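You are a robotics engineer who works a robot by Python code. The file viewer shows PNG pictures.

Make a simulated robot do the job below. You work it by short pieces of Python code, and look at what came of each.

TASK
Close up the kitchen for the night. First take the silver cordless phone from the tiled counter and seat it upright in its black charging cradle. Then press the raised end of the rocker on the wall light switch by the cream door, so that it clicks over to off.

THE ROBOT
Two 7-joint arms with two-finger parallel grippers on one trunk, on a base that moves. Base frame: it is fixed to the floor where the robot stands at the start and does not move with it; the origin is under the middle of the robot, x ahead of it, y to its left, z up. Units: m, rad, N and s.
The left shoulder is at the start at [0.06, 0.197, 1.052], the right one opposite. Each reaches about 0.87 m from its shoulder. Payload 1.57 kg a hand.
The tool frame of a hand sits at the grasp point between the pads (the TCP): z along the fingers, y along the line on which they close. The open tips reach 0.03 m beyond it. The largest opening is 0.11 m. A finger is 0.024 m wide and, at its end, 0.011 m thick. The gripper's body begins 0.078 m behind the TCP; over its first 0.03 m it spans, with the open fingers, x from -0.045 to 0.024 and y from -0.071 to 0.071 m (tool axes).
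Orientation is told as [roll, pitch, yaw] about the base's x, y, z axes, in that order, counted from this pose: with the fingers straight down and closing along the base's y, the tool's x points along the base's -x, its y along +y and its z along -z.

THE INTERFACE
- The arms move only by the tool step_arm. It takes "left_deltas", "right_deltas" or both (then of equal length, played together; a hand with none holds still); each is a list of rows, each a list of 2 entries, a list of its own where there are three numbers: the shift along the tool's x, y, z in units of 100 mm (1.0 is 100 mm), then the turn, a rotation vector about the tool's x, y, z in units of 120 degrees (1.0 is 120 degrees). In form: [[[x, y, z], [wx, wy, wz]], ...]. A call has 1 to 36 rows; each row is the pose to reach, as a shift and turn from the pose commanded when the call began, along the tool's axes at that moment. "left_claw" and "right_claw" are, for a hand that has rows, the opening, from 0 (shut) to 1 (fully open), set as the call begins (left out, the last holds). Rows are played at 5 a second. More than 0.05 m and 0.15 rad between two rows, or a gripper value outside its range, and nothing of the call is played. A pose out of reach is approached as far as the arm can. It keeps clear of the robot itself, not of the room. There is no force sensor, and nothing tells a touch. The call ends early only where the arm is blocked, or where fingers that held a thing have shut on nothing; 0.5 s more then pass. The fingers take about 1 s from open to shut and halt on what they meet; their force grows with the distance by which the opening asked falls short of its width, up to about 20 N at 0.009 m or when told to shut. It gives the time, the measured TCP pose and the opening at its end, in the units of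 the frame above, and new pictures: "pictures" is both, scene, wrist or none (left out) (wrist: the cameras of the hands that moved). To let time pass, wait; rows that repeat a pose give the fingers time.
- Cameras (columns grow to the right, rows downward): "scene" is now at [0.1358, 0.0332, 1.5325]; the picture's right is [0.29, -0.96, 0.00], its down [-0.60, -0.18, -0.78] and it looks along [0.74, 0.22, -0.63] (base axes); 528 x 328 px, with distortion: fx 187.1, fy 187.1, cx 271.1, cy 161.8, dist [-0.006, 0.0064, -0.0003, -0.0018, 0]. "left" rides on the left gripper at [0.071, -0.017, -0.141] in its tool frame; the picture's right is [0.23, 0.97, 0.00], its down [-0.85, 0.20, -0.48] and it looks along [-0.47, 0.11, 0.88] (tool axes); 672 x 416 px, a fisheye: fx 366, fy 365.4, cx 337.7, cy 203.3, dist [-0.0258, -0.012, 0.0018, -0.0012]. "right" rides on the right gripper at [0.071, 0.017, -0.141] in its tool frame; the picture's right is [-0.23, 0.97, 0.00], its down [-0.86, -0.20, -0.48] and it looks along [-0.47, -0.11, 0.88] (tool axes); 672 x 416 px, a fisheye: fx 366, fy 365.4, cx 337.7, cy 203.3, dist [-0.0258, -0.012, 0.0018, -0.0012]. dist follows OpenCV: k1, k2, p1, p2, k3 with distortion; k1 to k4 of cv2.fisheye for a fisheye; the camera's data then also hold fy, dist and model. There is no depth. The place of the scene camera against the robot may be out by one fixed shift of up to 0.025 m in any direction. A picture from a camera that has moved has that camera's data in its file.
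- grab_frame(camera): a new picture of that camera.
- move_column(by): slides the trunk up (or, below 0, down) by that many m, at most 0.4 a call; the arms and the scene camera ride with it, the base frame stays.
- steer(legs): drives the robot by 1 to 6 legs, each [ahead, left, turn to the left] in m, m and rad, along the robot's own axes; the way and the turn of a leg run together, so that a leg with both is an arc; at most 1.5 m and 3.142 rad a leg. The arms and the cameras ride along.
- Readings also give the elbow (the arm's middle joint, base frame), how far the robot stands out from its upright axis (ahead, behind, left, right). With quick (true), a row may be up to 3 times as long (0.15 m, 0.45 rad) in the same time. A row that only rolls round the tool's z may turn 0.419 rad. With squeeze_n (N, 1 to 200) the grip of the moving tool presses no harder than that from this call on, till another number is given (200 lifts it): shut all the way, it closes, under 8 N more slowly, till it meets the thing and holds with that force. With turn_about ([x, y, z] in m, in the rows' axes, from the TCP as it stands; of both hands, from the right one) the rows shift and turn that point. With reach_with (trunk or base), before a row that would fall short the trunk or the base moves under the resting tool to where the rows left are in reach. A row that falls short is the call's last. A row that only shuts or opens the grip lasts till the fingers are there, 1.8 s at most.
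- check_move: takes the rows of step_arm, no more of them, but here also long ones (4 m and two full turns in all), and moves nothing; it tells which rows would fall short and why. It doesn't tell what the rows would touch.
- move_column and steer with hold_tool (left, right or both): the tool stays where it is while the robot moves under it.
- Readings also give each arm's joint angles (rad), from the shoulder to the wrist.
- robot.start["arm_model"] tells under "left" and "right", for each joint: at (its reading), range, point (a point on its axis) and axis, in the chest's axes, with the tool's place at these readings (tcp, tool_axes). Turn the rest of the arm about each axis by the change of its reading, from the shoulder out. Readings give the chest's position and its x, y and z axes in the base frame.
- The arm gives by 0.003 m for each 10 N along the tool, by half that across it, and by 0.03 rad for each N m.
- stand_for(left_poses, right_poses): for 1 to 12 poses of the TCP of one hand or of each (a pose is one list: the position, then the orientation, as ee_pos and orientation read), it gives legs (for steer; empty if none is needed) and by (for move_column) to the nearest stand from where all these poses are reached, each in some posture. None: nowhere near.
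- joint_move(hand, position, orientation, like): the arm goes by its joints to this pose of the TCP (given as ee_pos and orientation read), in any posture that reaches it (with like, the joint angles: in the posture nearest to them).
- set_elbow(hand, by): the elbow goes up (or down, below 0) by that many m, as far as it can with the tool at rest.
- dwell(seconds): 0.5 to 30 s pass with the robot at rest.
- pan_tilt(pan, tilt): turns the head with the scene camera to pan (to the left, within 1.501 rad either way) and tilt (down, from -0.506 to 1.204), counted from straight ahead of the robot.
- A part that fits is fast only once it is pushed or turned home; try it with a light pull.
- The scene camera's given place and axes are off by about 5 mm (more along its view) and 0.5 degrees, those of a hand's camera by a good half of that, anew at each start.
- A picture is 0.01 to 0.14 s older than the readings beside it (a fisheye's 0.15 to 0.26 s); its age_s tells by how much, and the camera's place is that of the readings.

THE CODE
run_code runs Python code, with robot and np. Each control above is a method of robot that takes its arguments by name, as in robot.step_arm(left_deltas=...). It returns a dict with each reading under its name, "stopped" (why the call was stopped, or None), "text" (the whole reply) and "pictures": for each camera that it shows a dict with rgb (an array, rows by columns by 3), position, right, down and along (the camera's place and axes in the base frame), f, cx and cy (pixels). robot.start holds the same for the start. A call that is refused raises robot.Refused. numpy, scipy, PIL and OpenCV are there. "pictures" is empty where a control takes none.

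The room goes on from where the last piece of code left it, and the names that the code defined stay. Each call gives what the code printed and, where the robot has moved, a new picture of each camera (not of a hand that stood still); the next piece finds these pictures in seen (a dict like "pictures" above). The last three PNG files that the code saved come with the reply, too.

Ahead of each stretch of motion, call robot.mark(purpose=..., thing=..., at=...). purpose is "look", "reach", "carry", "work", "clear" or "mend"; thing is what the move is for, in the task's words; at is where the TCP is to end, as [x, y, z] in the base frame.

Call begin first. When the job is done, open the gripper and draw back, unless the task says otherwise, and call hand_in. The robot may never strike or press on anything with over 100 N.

Request:
begin()

```text
The code runs in /workdir/runs/start0.
t: 0.0
left_ee_pos: [0.3904, 0.4569, 1.1555]
left_orientation: [-0.002, 0.0, -0.001]
left_width: 0.11
left_joint angles: [0.593, 0.251, -0.096, 1.257, 0.024, 1.634, -0.686]
left_elbow: [0.151, 0.2627, 1.344]
right_ee_pos: [0.3804, -0.0209, 1.2089]
right_orientation: [-0.001, 0.002, -0.001]
right_width: 0.1099
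right_joint angles: [-0.641, 0.105, -0.159, 1.267, 0.017, 1.772, 0.487]
right_elbow: [0.1165, -0.1627, 1.3547]
trunk travel left (down, up): [-0.547, 0.443]
robot x, y, heading: [-0.0005, 0.0006, 0.005]
stands out: [0.442, 0.29, 0.528, 0.29]
chest position: [0.0021, 0.001, 1.0509]
chest axes: [[1.0, 0.0, -0.0016], [0.0, 1.0, -0.0013], [0.0016, 0.0013, 1.0]]
head pan, tilt: [0.293, 0.679]
at 0 s; pictures: scene, right, left
```

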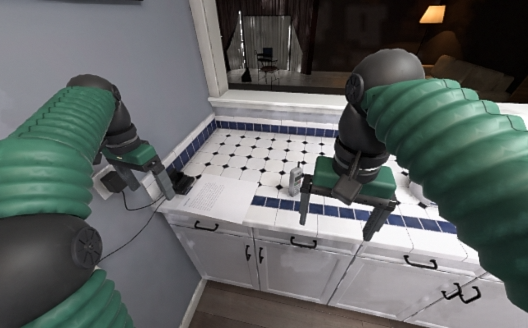

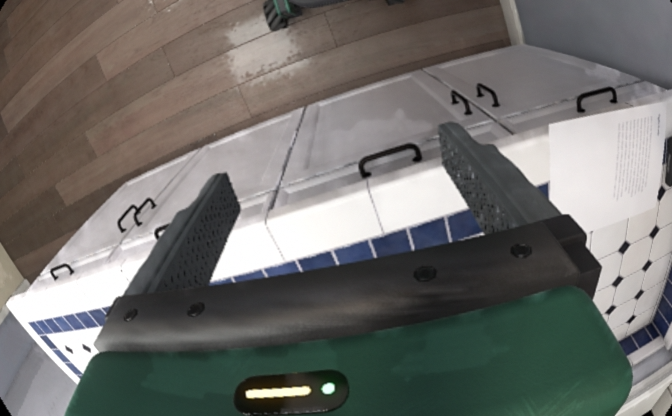

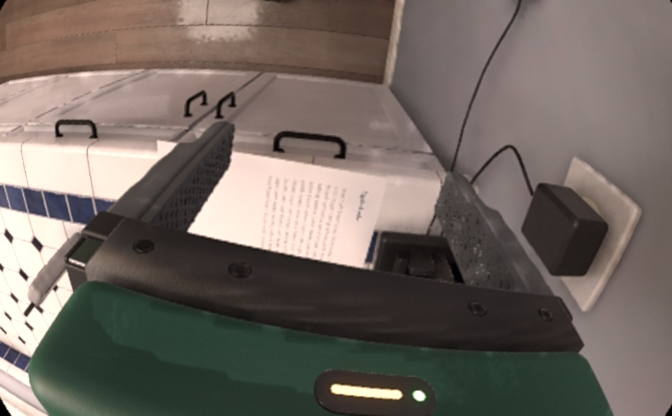

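```python
from PIL import Image
import cv2, json
S=robot.start
print(S.keys())
for k,v in S.items():
    if k not in('pictures','text'): print(k,v)
for c,p in S['pictures'].items():
    print(c,{k:v for k,v in p.items() if k!='rgb'})
def crop(p,box,sc,name):
    im=Image.fromarray(p['rgb'] if isinstance(p,dict) else p).crop(box)
    im=im.resize((int(im.width*sc),int(im.height*sc)),Image.BICUBIC); im.save(name)
crop(S['pictures']['scene'],(130,130,330,240),6,'a.png')
crop(S['pictures']['scene'],(0,0,528,328),2.5,'b.png')
crop(S['pictures']['left'],(330,180,530,330),5,'c.png')
```

```text
dict_keys(['stopped', 'text', 't', 'left_ee_pos', 'left_orientation', 'left_width', 'left_joint angles', 'left_elbow', 'right_ee_pos', 'right_orientation', 'right_width', 'right_joint angles', 'right_elbow', 'trunk travel left (down, up)', 'robot x, y, heading', 'stands out', 'chest position', 'chest axes', 'head pan, tilt', 'pictures', 'arm_model'])
stopped None
t 0.0
left_ee_pos [0.3904, 0.4569, 1.1555]
left_orientation [-0.002, 0.0, -0.001]
left_width 0.11
left_joint angles [0.593, 0.251, -0.096, 1.257, 0.024, 1.634, -0.686]
left_elbow [0.151, 0.2627, 1.344]
right_ee_pos [0.3804, -0.0209, 1.2089]
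right_orientation [-0.001, 0.002, -0.001]
right_width 0.1099
right_joint angles [-0.641, 0.105, -0.159, 1.267, 0.017, 1.772, 0.487]
right_elbow [0.1165, -0.1627, 1.3547]
trunk travel left (down, up) [-0.547, 0.443]
robot x, y, heading [-0.0005, 0.0006, 0.005]
stands out [0.442, 0.29, 0.528, 0.29]
chest position [0.0021, 0.001, 1.0509]
chest axes [[1.0, 0.0, -0.0016], [0.0, 1.0, -0.0013], [0.0016, 0.0013, 1.0]]
head pan, tilt [0.293, 0.679]
arm_model {'left': {'at': [0.59428, 0.25098, -0.09564, 1.25576, 0.02496, 1.63433, -0.68626], 'range': [[-2.25147, 2.25147], [-0.31416, 2.70526], [-2.56563, 2.56563], [0.03491, 2.56563], [-2.86234, 2.86234], [-2.00713, 2.00713], [-3.00197, 3.00197]], 'point': [[0.0585, 0.1959, -0.0987], [0.0584, 0.1958, 0.0013], [0.0774, 0.2086, 0.0916], [0.1483, 0.2606, 0.2937], [0.2234, 0.3209, 0.3357], [0.3859, 0.4538, 0.3498], [0.3862, 0.4539, 0.2798]], 'axis': [[-0.0016, -0.0013, 1.0], [-0.5599, 0.8286, 0.0002], [-0.2043, -0.1378, -0.9692], [-0.634, 0.7729, 0.0238], [-0.7724, -0.6316, -0.0671], [-0.6329, 0.7742, -0.0011], [-0.0036, -0.0014, 1.0]], 'slides': [False, False, False, False, False, False, False], 'tcp': [0.3868, 0.4541, 0.1068], 'tool_axes': [[-1.0, 0.001, -0.0036], [0.001, 1.0, 0.0014], [0.0036, 0.0014, -1.0]]}, 'right': {'at': [-0.64123, 0.10402, -0.15952, 1.26659, 0.01798, 1.77168, 0.48607], 'range': [[-2.25147, 2.25147], [-0.31416, 2.70526], [-2.56563, 2.56563], [0.03491, 2.56563], [-2.86234, 2.86234], [-2.00713, 2.00713], [-3.00197, 3.00197]], 'point': [[0.0585, -0.1985, -0.0992], [0.0584, -0.1986, 0.0008], [0.066, -0.1929, 0.0935], [0.115, -0.1634, 0.3062], [0.1941, -0.1209, 0.361], [0.3763, -0.0247, 0.4035], [0.3764, -0.0246, 0.3335]], 'axis': [[0.0016, 0.0013, -1.0], [-0.5982, 0.8014, 0.0001], [0.0816, 0.0608, 0.9948], [-0.464, 0.8857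, -0.016], [0.866, 0.4573, 0.2021], [-0.4672, 0.8841, 0.0015], [0.0016, 0.0026, -1.0]], 'slides': [False, False, False, False, False, False, False], 'tcp': [0.3767, -0.0241, 0.1605], 'tool_axes': [[-1.0, 0.0, -0.0016], [0.0, 1.0, 0.0026], [0.0016, 0.0026, -1.0]]}}
scene {'position': array([0.1358, 0.0332, 1.5325]), 'right': array([ 2.884e-01, -9.575e-01,  8.000e-04]), 'down': array([-0.6028, -0.1823, -0.7768]), 'along': array([ 0.7439,  0.2235, -0.6298]), 'f': 187.1, 'cx': 271.1, 'cy': 161.8, 'fy': 187.1, 'dist': array([-0.006 ,  0.0064, -0.0003, -0.0018,  0.    ]), 'model': 'radial', 'age_s': 0.05}
right {'position': array([ 0.3097, -0.0044,  1.3509]), 'right': array([2.279e-01, 9.736e-01, 2.000e-04]), 'down': array([ 0.856 , -0.2005,  0.4766]), 'along': array([ 0.4641, -0.1084, -0.8791]), 'f': 366.0, 'cx': 337.7, 'cy': 203.3, 'fy': 365.4, 'dist': array([-0.0258, -0.012 ,  0.0018, -0.0012]), 'model': 'fisheye', 'age_s': 0.218}
left {'position': array([0.3186, 0.4396, 1.2935]), 'right': array([-2.266e-01,  9.740e-01, -6.000e-04]), 'down': array([0.8546, 0.1991, 0.4794]), 'along': array([ 0.4671,  0.1082, -0.8775]), 'f': 366.0, 'cx': 337.7, 'cy': 203.3, 'fy': 365.4, 'dist': array([-0.0258, -0.012 ,  0.0018, -0.0012]), 'model': 'fisheye', 'age_s': 0.233}
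at 0 s; pictures: a.png, b.png, c.png
```

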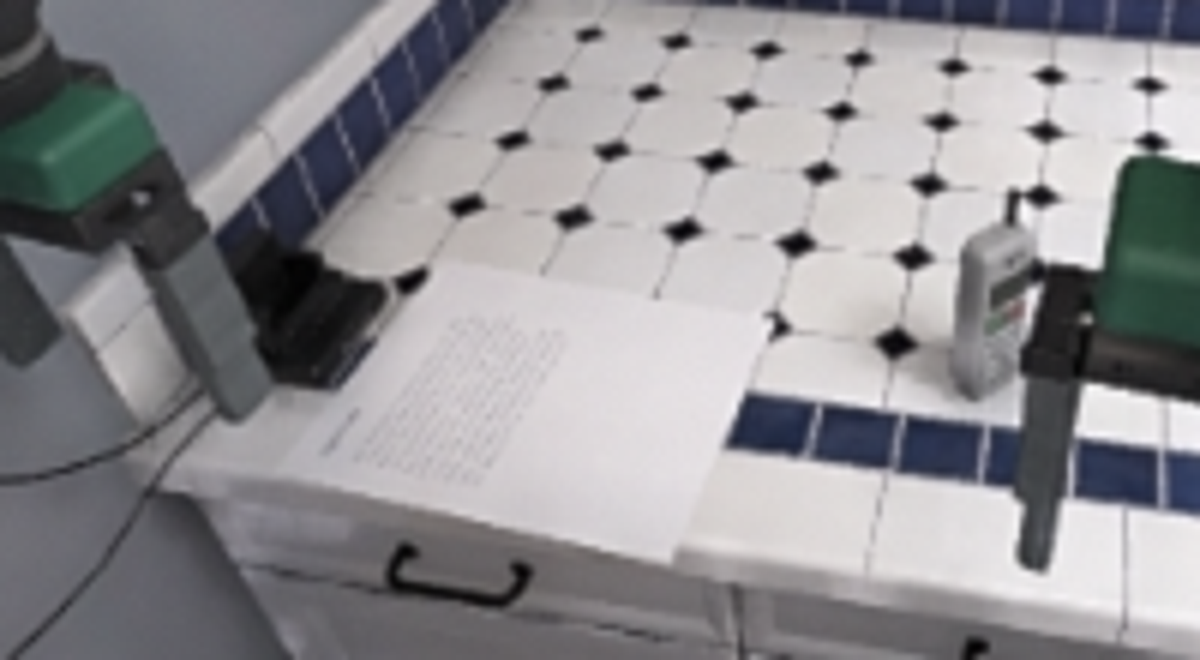

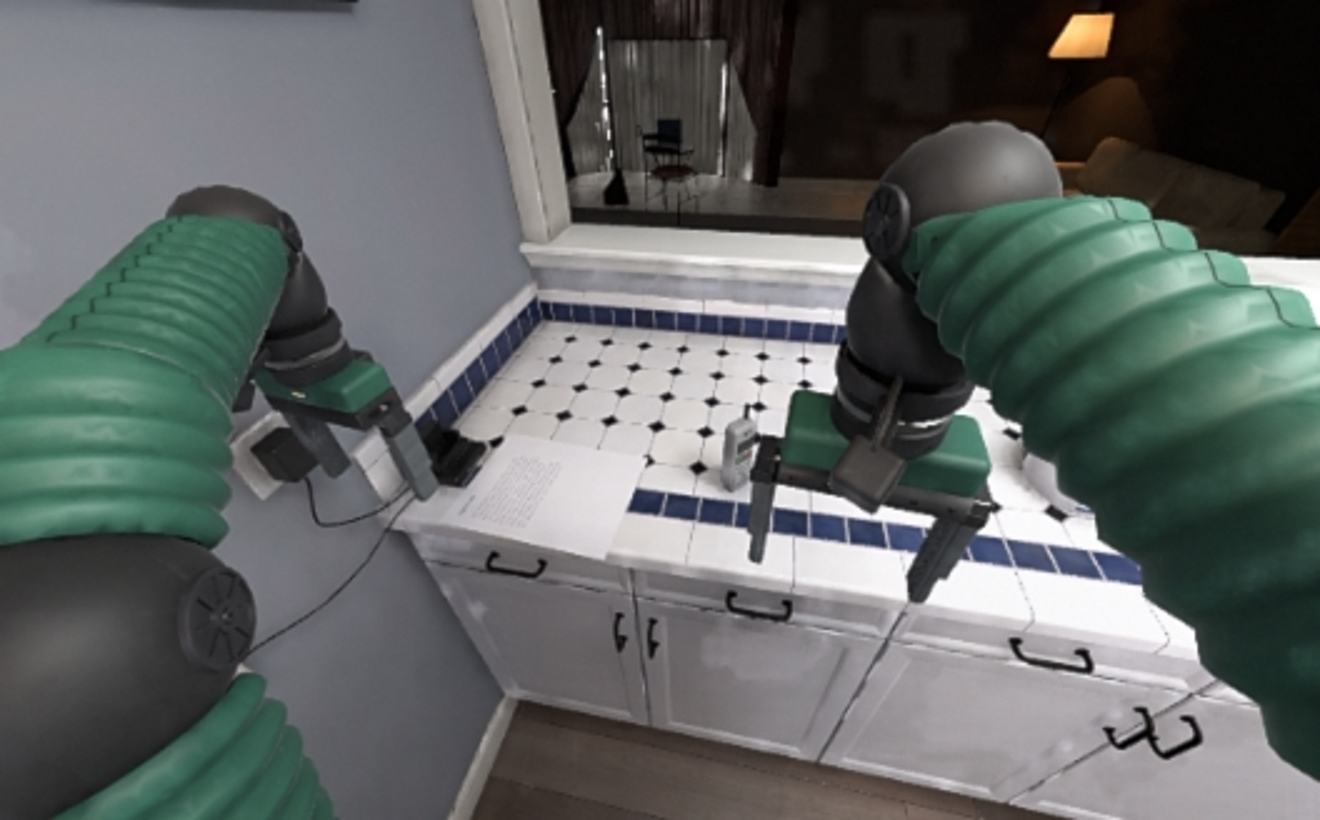

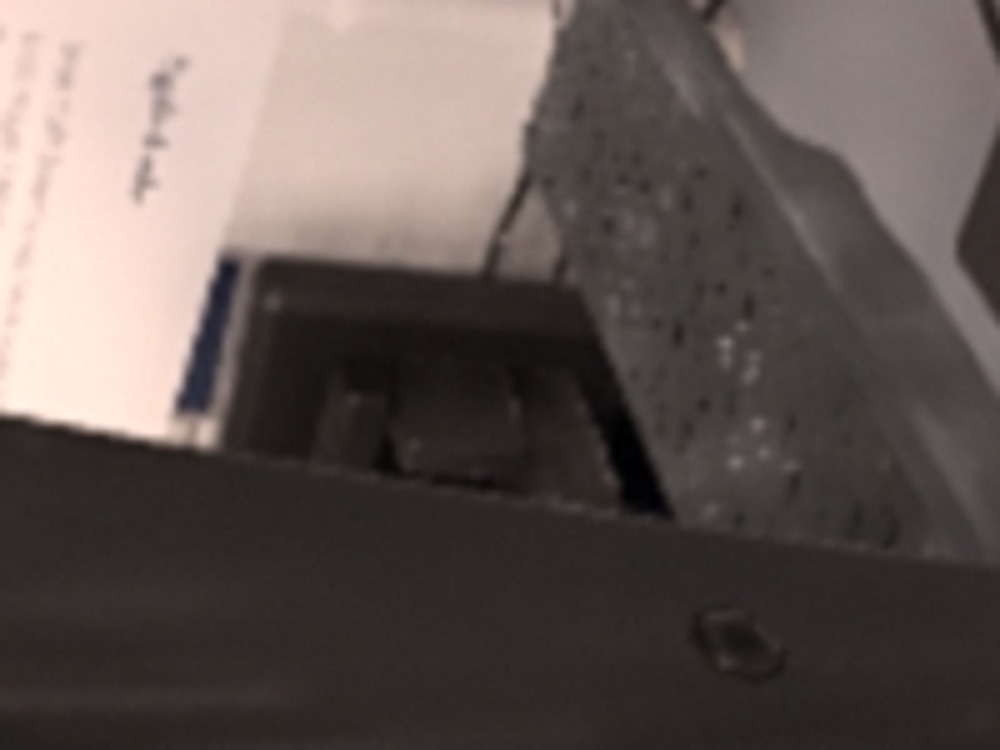

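```python
from scipy.spatial.transform import Rotation as Rot
from scipy.optimize import least_squares
from PIL import ImageDraw
np.set_printoptions(precision=4,suppress=True)
def Kof(p): return np.array([[p['f'],0,p['cx']],[0,p.get('fy',p['f']),p['cy']],[0,0,1.]])
def Rof(p): return np.array([p['right'],p['down'],p['along']]).T
def ray(p,uv):
    pt=np.array(uv,float).reshape(1,1,2)
    if p['model']=='fisheye': n=cv2.fisheye.undistortPoints(pt,Kof(p),np.array(p['dist'],float))
    else: n=cv2.undistortPoints(pt,Kof(p),np.array(p['dist'],float))
    d=Rof(p)@np.array([n[0,0,0],n[0,0,1],1]); return np.array(p['position'],float),d/np.linalg.norm(d)
def proj(p,X):
    X=np.atleast_2d(np.array(X,float)); c=(X-p['position'])@Rof(p)
    if p['model']=='fisheye':
        r=np.hypot(c[:,0],c[:,1]); th=np.arctan2(r,c[:,2]); k=p['dist']
        td=th*(1+k[0]*th**2+k[1]*th**4+k[2]*th**6+k[3]*th**8); s=td/np.maximum(r,1e-9)
        return np.c_[p['f']*c[:,0]*s+p['cx'],p['fy']*c[:,1]*s+p['cy']]
    uv,_=cv2.projectPoints(c.reshape(-1,1,3),np.zeros(3),np.zeros(3),Kof(p),np.array(p['dist'],float)); return uv.reshape(-1,2)
def onz(p,uv,z):
    o,d=ray(p,uv); return o+d*(z-o[2])/d[2]
def tri(*obs):
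    A=np.zeros((3,3));b=np.zeros(3);rs=[ray(p,uv) for p,uv in obs]
    for o,d in rs:
        M=np.eye(3)-np.outer(d,d);A+=M;b+=M@o
    X=np.linalg.solve(A,b)
    return X,np.array([np.linalg.norm(np.cross(X-o,d)) for o,d in rs])
def gcrop(p,box,sc,name,step=10,gamma=1.0,pts=None,lines=None):
    a=p['rgb'] if isinstance(p,dict) else p
    a=(255*(a/255.)**gamma).astype(np.uint8)
    im=Image.fromarray(a).crop(box); im=im.resize((int(im.width*sc),int(im.height*sc)),Image.BICUBIC)
    d=ImageDraw.Draw(im)
    T=lambda u,v:((u-box[0]+.5)*sc,(v-box[1]+.5)*sc)
    for u in range((box[0]//step+1)*step,box[2],step):
        x=T(u,0)[0]; d.line([x,0,x,8],fill=(255,255,0)); d.text((x+2,8),str(u),fill=(255,0,0))
        for v in range((box[1]//step+1)*step,box[3],step):
            y=T(u,v)[1]; d.ellipse([x-1,y-1,x+1,y+1],fill=(0,200,255))
    for v in range((box[1]//step+1)*step,box[3],step):
        y=T(0,v)[1]; d.line([0,y,8,y],fill=(255,255,0)); d.text((10,y-5),str(v),fill=(255,0,0))
    if pts is not None:
        for u,v in pts:
            x,y=T(u,v); d.ellipse([x-3,y-3,x+3,y+3],outline=(255,0,255))
    if lines is not None:
        for L in lines: d.line([T(*q) for q in L],fill=(0,255,0))
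    im.save(name)
P0=S['pictures']
gcrop(P0['scene'],(150,160,330,270),7,'a.png')
gcrop(P0['left'],(0,70,400,340),3.3,'b.png',20)
gcrop(P0['right'],(340,60,672,340),3.5,'c.png',20)
```

```text
at 0 s; pictures: a.png, b.png, c.png
```

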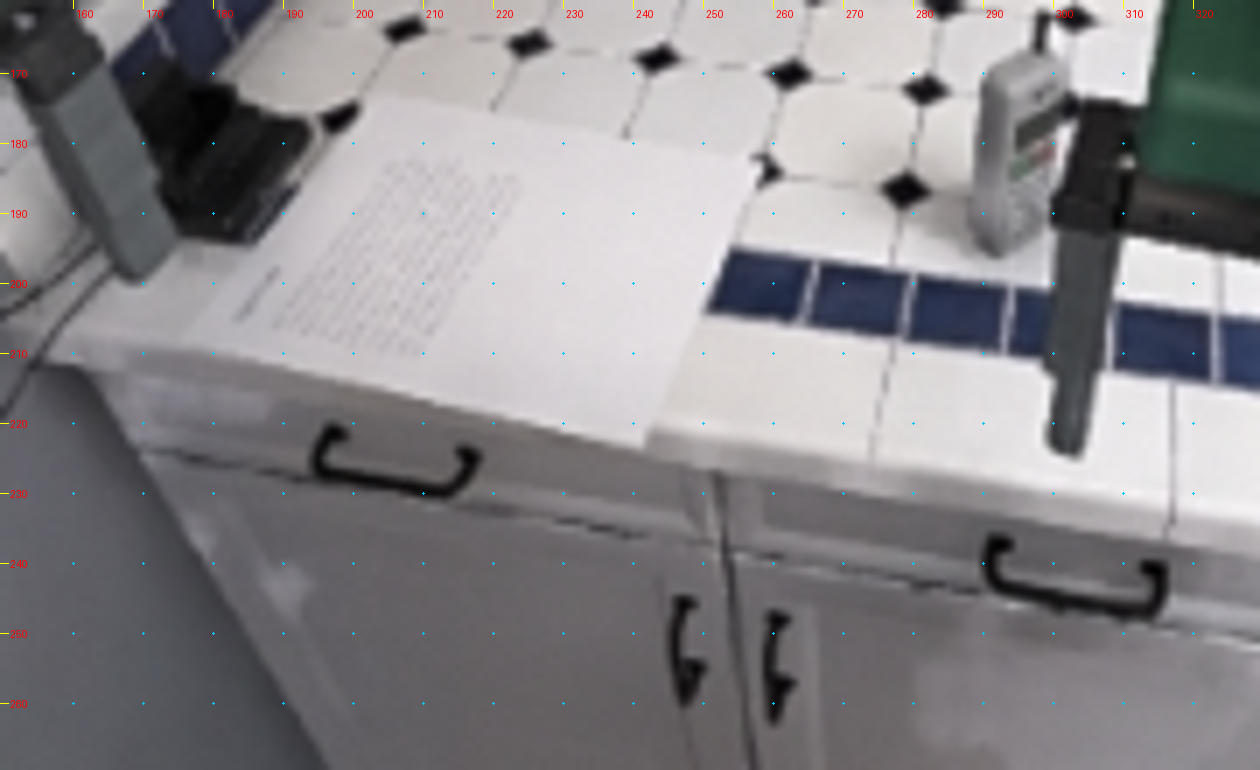

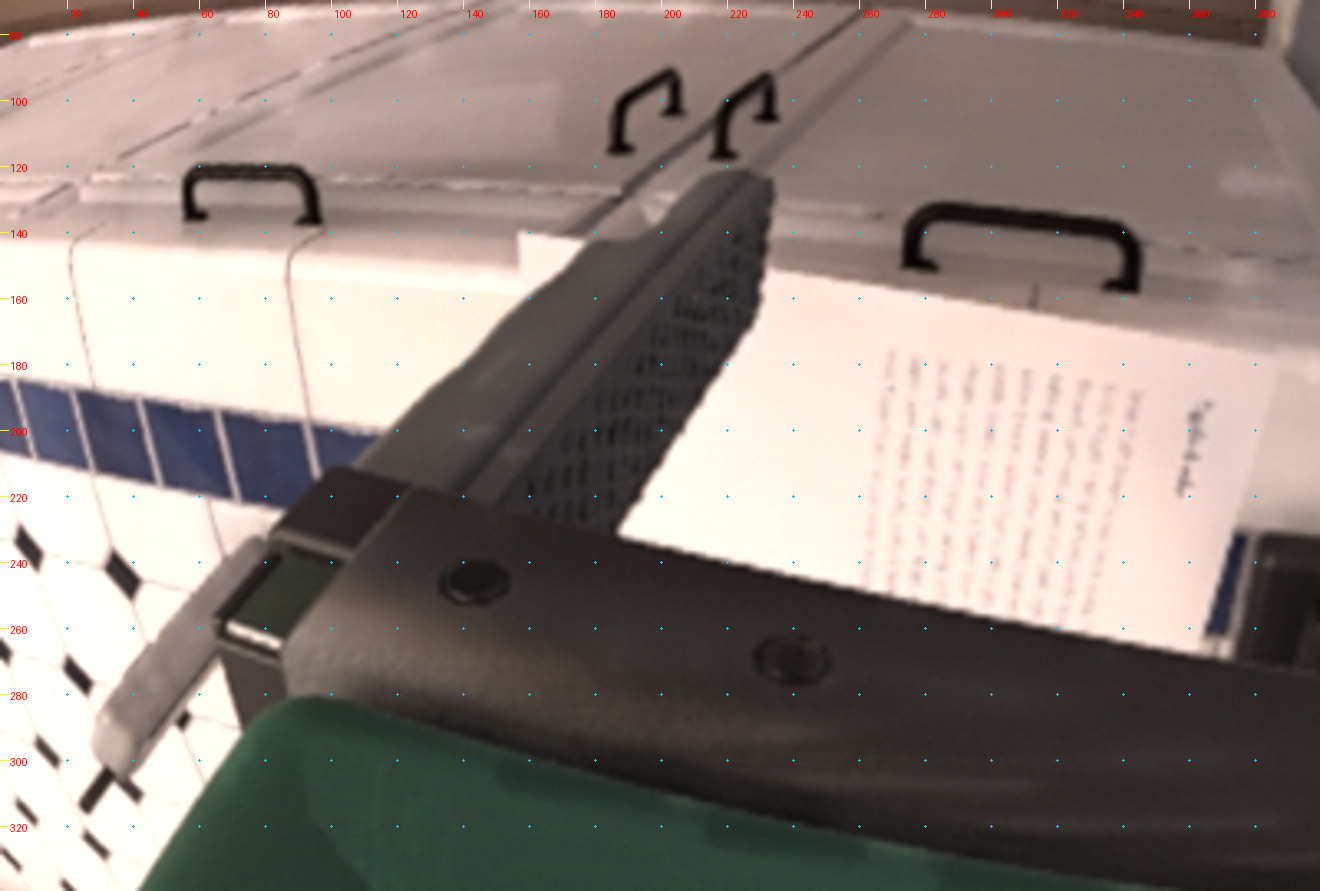

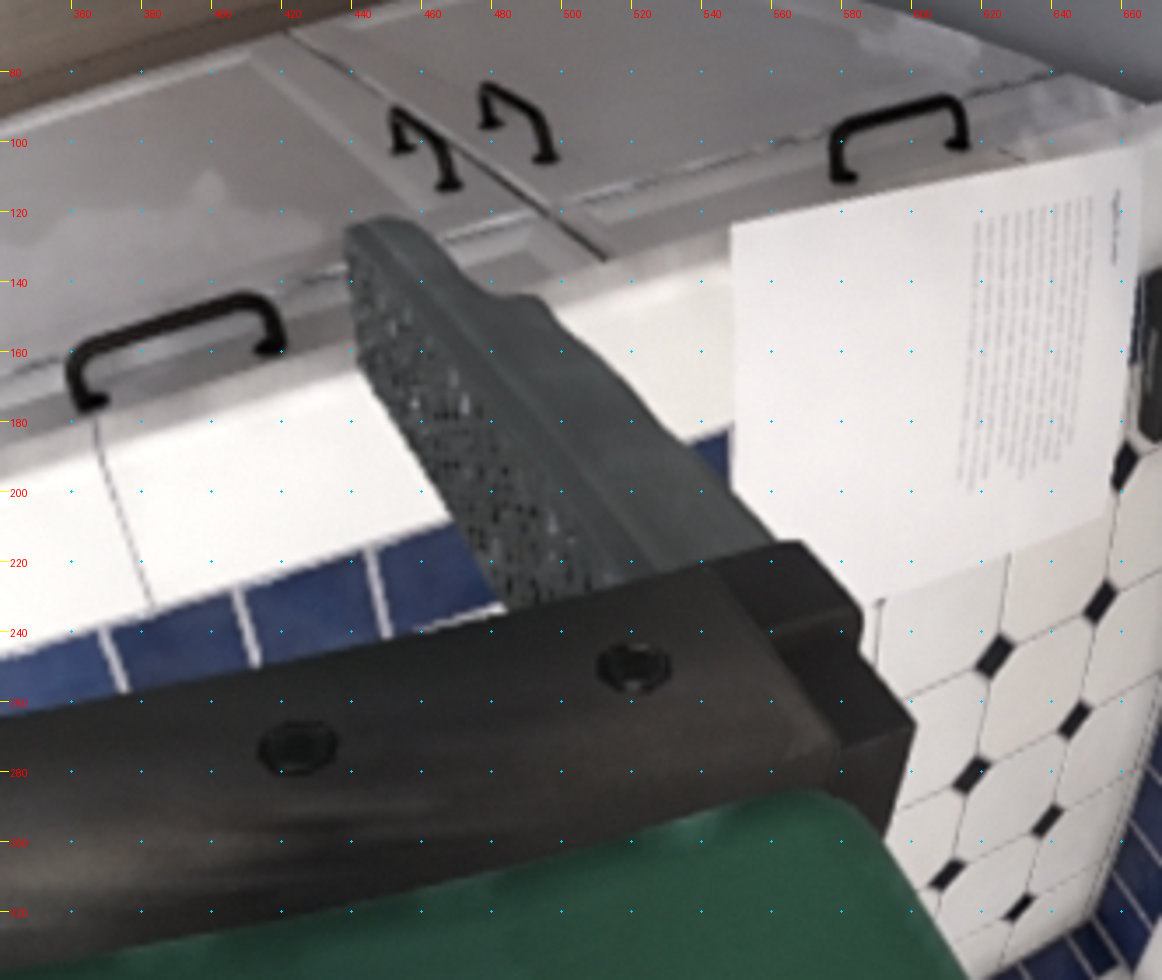

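```python
sc,L,R=P0['scene'],P0['left'],P0['right']
feat={'paperNR':((241.5,223.3),(156.8,139.8),(548.6,124)),
'paperNL':((175.3,208.3),(386,177),(665,102)),
'h1R':((216.5,225),(278.5,150),(580.5,110)),
'h1L':((197.3,221.3),(339,156.5),(613,100.7)),
'h2L':((292.2,237),(93.3,136.3),(416.5,158.7)),
'h2R':((314.2,240.5),(58.6,135.2),(366,174.5)),
'h3T':((247.2,245.5),(219,116.7),(495.5,104.3)),
'h4T':((260.7,248),(187.7,115),(468,112.3)),
}
Xs={}
for k,(a,b,c) in feat.items():
    X,e=tri((L,b),(R,c)); Xs[k]=X; print(k,X,e,proj(sc,X),a)
def mod(p,x):
    q=dict(p); q['position']=p['position']+x[:3]; Rm=Rot.from_rotvec(x[3:6]).as_matrix()
    for k in('right','down','along'): q[k]=Rm@p[k]
    return q
def res(x):
    q=mod(sc,x); return np.r_[np.concatenate([(proj(q,Xs[k])[0]-feat[k][0])/0.6 for k in feat]),x[:3]/0.015,x[3:]/0.009]
r=least_squares(res,np.zeros(6)); print(r.x,r.fun)
sc2=mod(sc,r.x); SCX=r.x
print('antenna tip',tri((sc2,(298.5,161.3)),(L,(25,314))))
print('antenna base',tri((sc2,(298,167)),(L,(32.5,303.5))))
```

```text
paperNR [0.4853 0.2569 0.9135] [0.0003 0.0003] [[240.6126 223.0937]] (241.5, 223.3)
paperNL [0.4751 0.5326 0.914 ] [0.0005 0.0005] [[176.4065 207.7046]] (175.3, 208.3)
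h1R [0.5125 0.3975 0.8041] [0.0008 0.0008] [[216.1348 223.8827]] (216.5, 225)
h1L [0.5025 0.4842 0.8056] [0.0011 0.0011] [[197.4883 220.6236]] (197.3, 221.3)
h2L [0.549  0.0725 0.8003] [0.0002 0.0002] [[290.5053 236.9129]] (292.2, 237)
h2R [ 0.558  -0.0145  0.8019] [0.0003 0.0003] [[311.8284 240.4716]] (314.2, 240.5)
h3T [0.5193 0.2691 0.6802] [0.002 0.002] [[246.2532 244.691 ]] (247.2, 245.5)
h4T [0.5263 0.2076 0.6801] [0.0018 0.0018] [[259.1601 246.9927]] (260.7, 248)
[ 0.006   0.0069 -0.014   0.0055 -0.0007 -0.0064] [-0.1359  0.3149  0.5698  0.0747 -0.2378 -0.7384  0.0167  0.1646  0.2731
  0.3155 -0.0481  0.2197 -0.0095  0.0256 -0.5551 -0.422   0.3987  0.4611
 -0.9338  0.6117 -0.0724 -0.7159]
antenna tip (array([0.6935, 0.0974, 1.0788]), array([0.0011, 0.0011]))
antenna base (array([0.6923, 0.0969, 1.0546]), array([0.001, 0.001]))
at 0 s; pictures: none, as the robot has not moved
```

```python
def grab(cam,n=6):
    fr=[robot.grab_frame(camera=cam) for i in range(n)]
    ps=[f['pictures'][cam] for f in fr]
    p=dict(ps[-1]); p['rgb']=np.mean([q['rgb'].astype(float) for q in ps],0).round().astype(np.uint8)
    return p
s0=mod(grab('scene',10),SCX); l0=grab('left',10); r0=grab('right',6)
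print(s0['position'],l0['position'],r0['position'])
gcrop(s0,(278,155,318,202),20,'a.png',5)
gcrop(s0,(155,160,205,205),20,'b.png',5,gamma=0.5)
gcrop(l0,(360,210,490,300),9,'c.png',10,gamma=0.5)
ZC=0.913
for uv in[(292,196.3),(288.5,193),(299,191),(185.5,194),(175,193),(194,182)]: print(uv,onz(s0,uv,ZC))
for uv in[(380,231),(374,268),(446,237)]: print(uv,onz(l0,uv,ZC))
```

```text
[0.1418 0.0401 1.5185] [0.3186 0.4396 1.2935] [ 0.3097 -0.0044  1.3509]
(292, 196.3) [0.664 0.105 0.913]
(288.5, 193) [0.6778 0.123  0.913 ]
(299, 191) [0.7015 0.0818 0.913 ]
(185.5, 194) [0.5504 0.5424 0.913 ]
(175, 193) [0.5427 0.5891 0.913 ]
(194, 182) [0.6229 0.55   0.913 ]
(380, 231) [0.5475 0.5467 0.913 ]
(374, 268) [0.6061 0.556  0.913 ]
(446, 237) [0.5378 0.6344 0.913 ]
at 0 s; pictures: a.png, b.png, c.png
```

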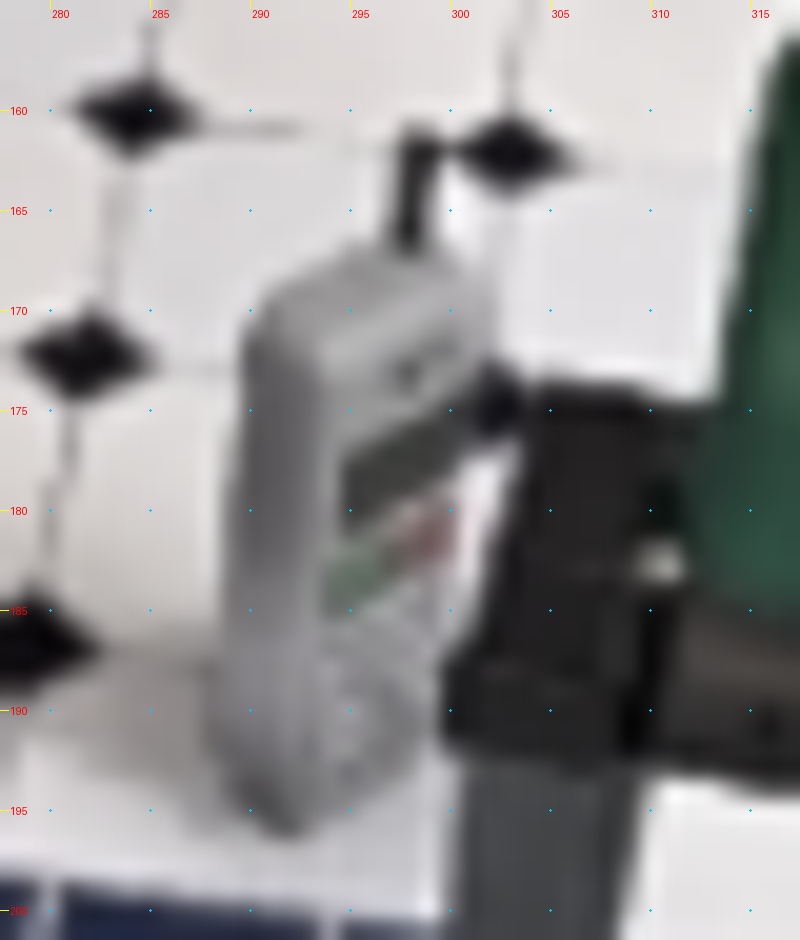

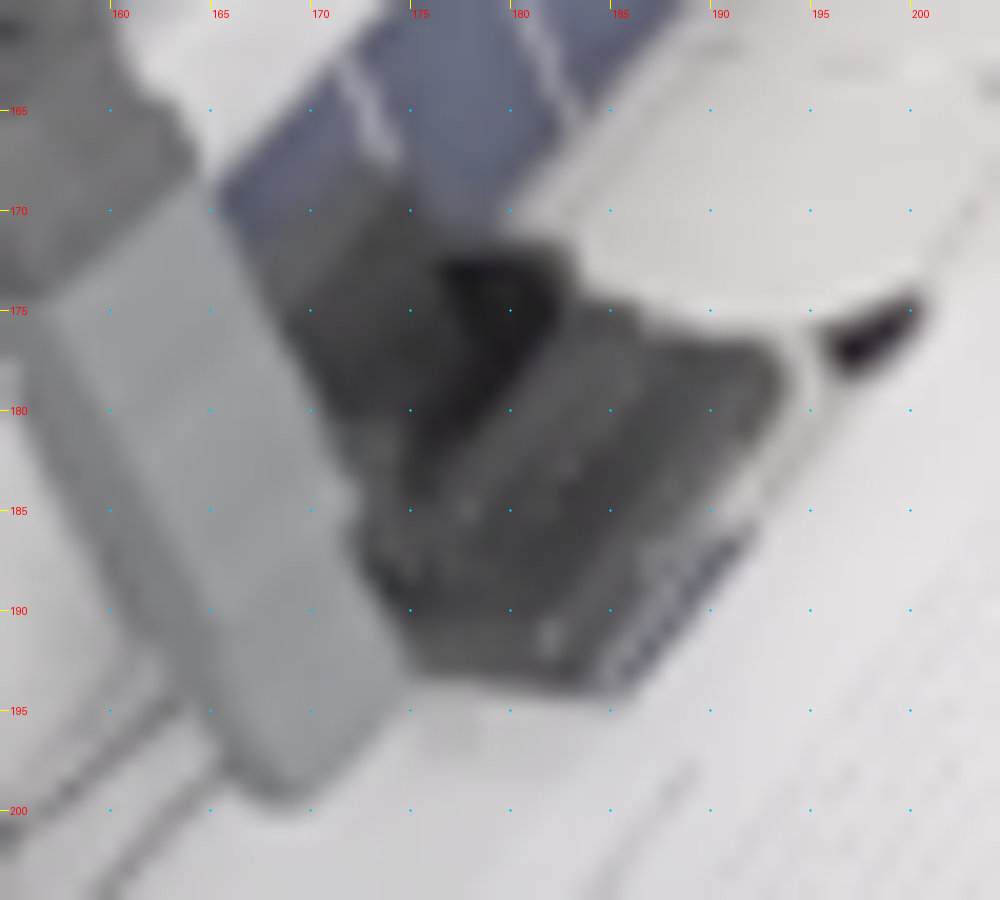

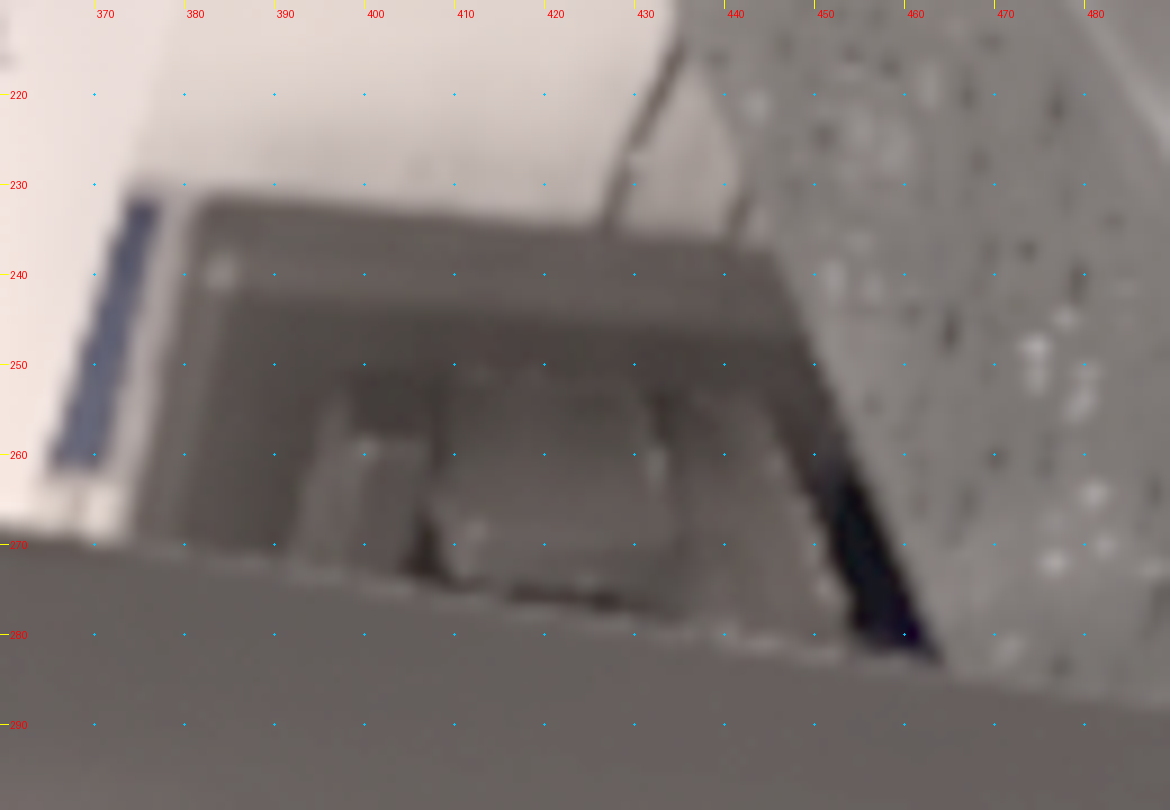

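```python
gcrop(s0,(80,150,180,230),10,'a.png',10,gamma=0.7)
gcrop(l0,(440,120,672,330),5,'b.png',20,gamma=0.7)
print('wall/counter junction',[onz(s0,uv,ZC) for uv in[(180,169.5),(188,160.5),(217,128)]])
print('wheel',[onz(r0,uv,z) for uv,z in[((275,30),0.05),((290,15),0.15),((330,5),0.2)]])
print('floor skirting',[onz(l0,uv,0) for uv in[(384,82),(394,2)]],[onz(s0,uv,0) for uv in[(208,280),(189,326)]])
print(robot.stand_for(left_poses=[[0.68,0.105,1.12,0,0,1.0],[0.68,0.105,1.02,0,0,1.0],[0.585,0.60,1.11,0,0,1.68],[0.585,0.6,1.03,0,0,1.68]]))
```

```text
wall/counter junction [array([0.6788, 0.6671, 0.913 ]), array([0.7511, 0.6729, 0.913 ]), array([1.1043, 0.7007, 0.913 ])]
wheel [array([ 0.2783, -0.2206,  0.05  ]), array([ 0.2451, -0.1447,  0.15  ]), array([ 0.2475, -0.0134,  0.2   ])]
floor skirting [array([0.4916, 0.6478, 0.    ]), array([0.1988, 0.6086, 0.    ])] [array([0.5073, 0.6305, 0.    ]), array([0.2502, 0.6067, 0.    ])]
{'stopped': None, 'text': 'legs: [[0.225, 0.075, 0.0]]\nby: 0.2', 'legs': [[0.225, 0.075, 0.0]], 'by': 0.2, 'pictures': {}}
at 0 s; pictures: scene, a.png, b.png
```

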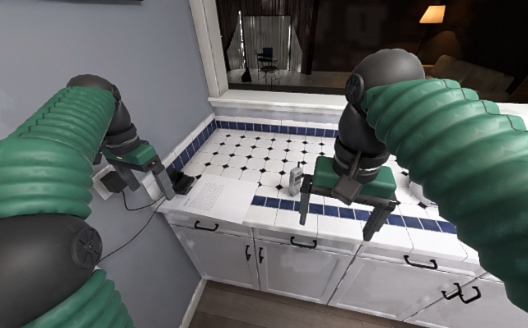

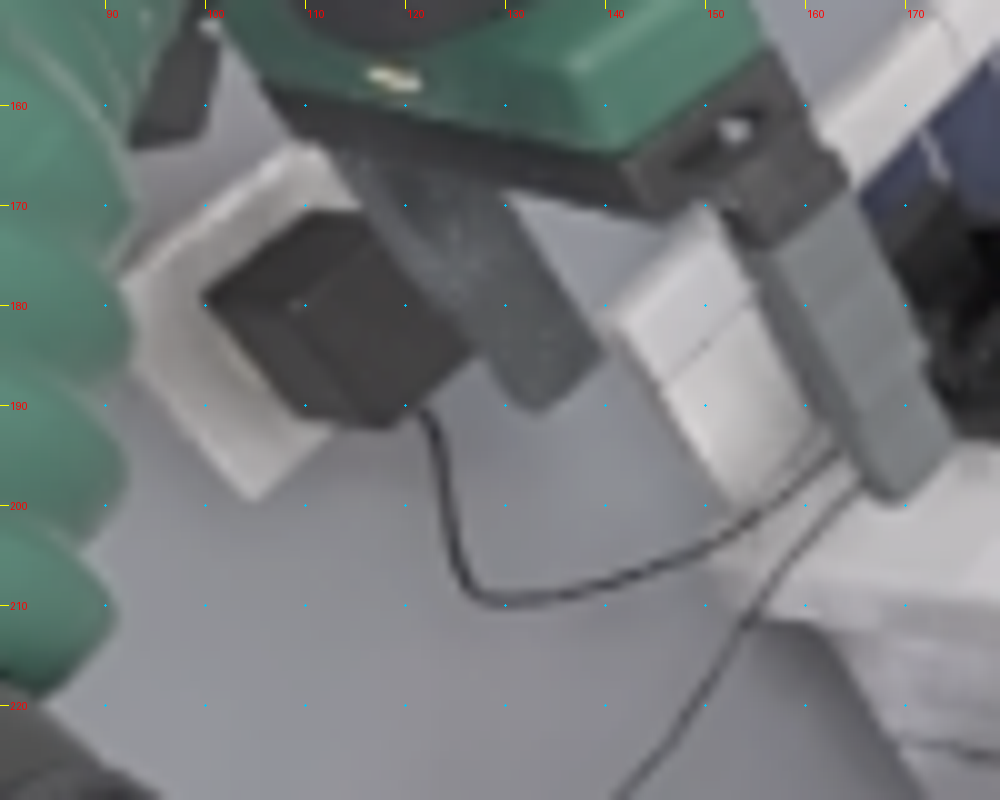

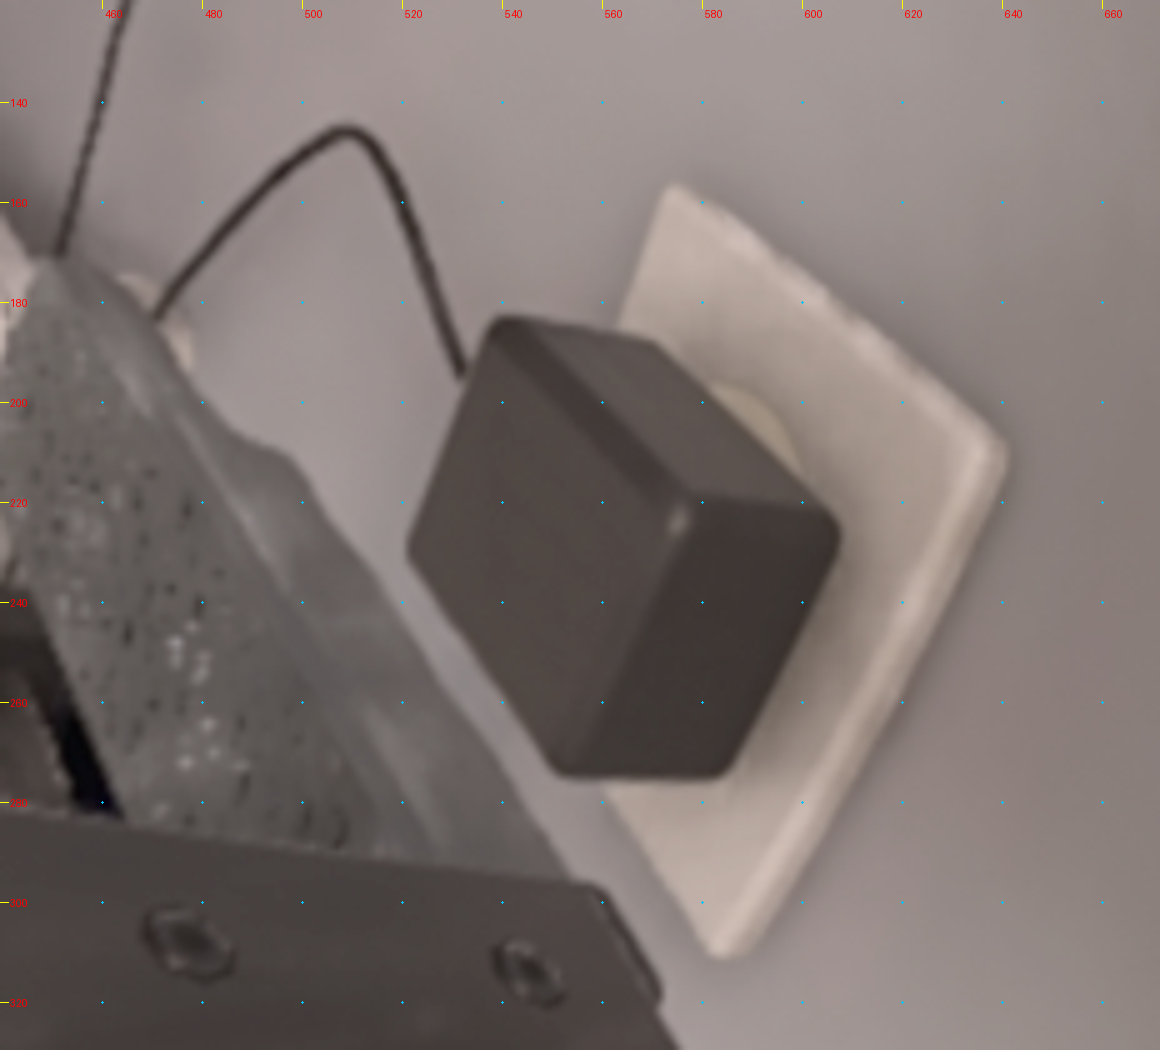

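```python
print('plate top near',tri((s0,(91.5,178)),(l0,(639,210))))
print('plate bot near',tri((s0,(105,199.3)),(l0,(574,157))))
print('adapter top near front',tri((s0,(109,180)),(l0,(575.5,223))))
print('adapter bot far front',tri((s0,(127,184.5)),(l0,(521,230))))
AM=S['arm_model']
R0=np.diag([-1.,1,-1])
def o2R(o): return Rot.from_euler('xyz',o).as_matrix()@R0
def R2o(Rm): return Rot.from_matrix(Rm@R0.T).as_euler('xyz')
def fk(h,q,pts=False):
    m=AM[h]; Rm=np.eye(3); t=np.zeros(3); P=[]
    for i in range(7):
        a=np.array(m['axis'][i]); a/=np.linalg.norm(a); p=np.array(m['point'][i])
        P.append(Rm@p+t)
        Ri=Rot.from_rotvec(a*(q[i]-m['at'][i])).as_matrix()
        t=Rm@(p-Ri@p)+t; Rm=Rm@Ri
    out=(Rm@np.array(m['tcp'])+t, Rm@np.array(m['tool_axes']).T)
    return out+(np.array(P),) if pts else out
def ik(h,pos,Rm,q0,chest,head=0.):
    Rc=Rot.from_euler('z',head).as_matrix(); p=Rc.T@(np.array(pos)-chest); Rt=Rc.T@Rm
    rg=np.array(AM[h]['range'])
    def f(q):
        a,b=fk(h,q); return np.r_[(a-p)*10,Rot.from_matrix(b@Rt.T).as_rotvec()*3,0.01*(q-q0)]
    r=least_squares(f,np.clip(q0,rg[:,0]+1e-3,rg[:,1]-1e-3),bounds=(rg[:,0],rg[:,1]))
    return r.x,np.linalg.norm(r.fun[:3])/10,np.linalg.norm(r.fun[3:6])/3
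for ch in([0.14,0.05,1.051],[0.15,0.05,1.2]):
    q=np.array(S['left_joint angles'])
    for pos,y in[([0.68,0.105,1.13],1.0),([0.68,0.105,1.02],1.0),([0.585,0.6,1.11],1.68),([0.585,0.6,1.03],1.68)]:
        q,e1,e2=ik('left',pos,o2R([0,0,y]),q,np.array(ch)); print(ch,q,round(e1,4),round(e2,4),fk('left',q,True)[2][3]+ch)
```

```text
plate top near (array([0.3499, 0.5953, 1.1792]), array([0.0023, 0.0023]))
plate bot near (array([0.3566, 0.633 , 1.0719]), array([0.0002, 0.0002]))
adapter top near front (array([0.381 , 0.5973, 1.1409]), array([0., 0.]))
adapter bot far front (array([0.4176, 0.6031, 1.0868]), array([0.0021, 0.0021]))
[0.14, 0.05, 1.051] [-0.3453  0.5884 -0.1297  0.8358  0.0744  1.7222  1.2484] 0.0 0.0 [0.3894 0.1815 1.2914]
[0.14, 0.05, 1.051] [-0.3642  0.553  -0.1275  1.2509  0.0703  1.3431  1.2396] 0.0 0.0 [0.3801 0.1809 1.2984]
[0.14, 0.05, 1.051] [ 0.6193  0.6991 -0.3017  0.7312  0.1947  1.7329  0.8584] 0.0 0.0 [0.3758 0.3852 1.2688]
[0.14, 0.05, 1.051] [ 0.5764  0.6531 -0.3016  1.0752  0.1828  1.4397  0.8369] 0.0 0.0 [0.3731 0.3719 1.2789]
[0.15, 0.05, 1.2] [-0.3802  0.5448 -0.1343  1.3924  0.076   1.2106  1.2383] 0.0 0.0 [0.3872 0.1789 1.449 ]
[0.15, 0.05, 1.2] [-0.3728  0.6861 -0.1193  1.5322  0.0963  0.9302  1.2227] 0.0 0.0 [0.4183 0.1678 1.4196]
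[0.15, 0.05, 1.2] [ 0.5332  0.6708 -0.3603  1.2857  0.2346  1.2281  0.7793] 0.0 0.0 [0.3904 0.3677 1.4245]
[0.15, 0.05, 1.2] [ 0.5418  0.7672 -0.3342  1.3882  0.2681  1.0328  0.753 ] 0.0 0.0 [0.4075 0.3792 1.4022]
at 0 s; pictures: none, as the robot has not moved
```

```python
robot.mark(purpose="reach",thing="silver cordless phone",at=[0.53,0.487,1.155])
st=robot.steer(legs=[[0.14,0.03,0]])
print(st['text'])
s1=mod(grab('scene',8),SCX); l1=grab('left',8); r1=grab('right',8)
print(proj(l1,[[0.585,0.595,0.93],[0.68,0.105,0.98]]),proj(r1,[0.68,0.105,0.98]),proj(s1,[[0.585,0.595,0.93],[0.68,0.105,0.98]]))
def around(p,X,hw,hh,sc,name,step=10,**k):
    u,v=proj(p,X)[0].round().astype(int); gcrop(p,(u-hw,v-hh,u+hw,v+hh),sc,name,step,**k)
around(l1,[0.585,0.595,0.93],65,60,9,'a.png',gamma=0.5)
around(l1,[0.68,0.105,0.99],60,60,8,'b.png')
around(r1,[0.68,0.105,0.97],70,70,7,'c.png')
```

```text
t: 2.0
left_ee_pos: [0.5287, 0.4876, 1.155]
left_orientation: [-0.002, 0.0, 0.0]
left_width: 0.11
left_joint angles: [0.595, 0.251, -0.096, 1.255, 0.026, 1.637, -0.688]
left_elbow: [0.2891, 0.293, 1.3425]
right_ee_pos: [0.519, 0.0093, 1.2104]
right_orientation: [-0.003, 0.002, -0.001]
right_width: 0.1099
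right_joint angles: [-0.642, 0.106, -0.159, 1.264, 0.017, 1.775, 0.487]
right_elbow: [0.2553, -0.1322, 1.3582]
trunk travel left (down, up): [-0.547, 0.443]
robot x, y, heading: [0.1365, 0.0312, -0.001]
stands out: [0.441, 0.33, 0.529, 0.292]
chest position: [0.1394, 0.0323, 1.0522]
chest axes: [[1.0, 0.0001, -0.001], [-0.0001, 1.0, -0.0014], [0.001, 0.0014, 1.0]]
head pan, tilt: [0.293, 0.679]
[[422.5886 165.5403]
 [ 27.3832 177.6081]] [[445.6728 208.313 ]] [[162.243  209.7437]
 [294.9183 211.6853]]
at 2 s; pictures: scene, right, left, a.png, b.png, c.png
```

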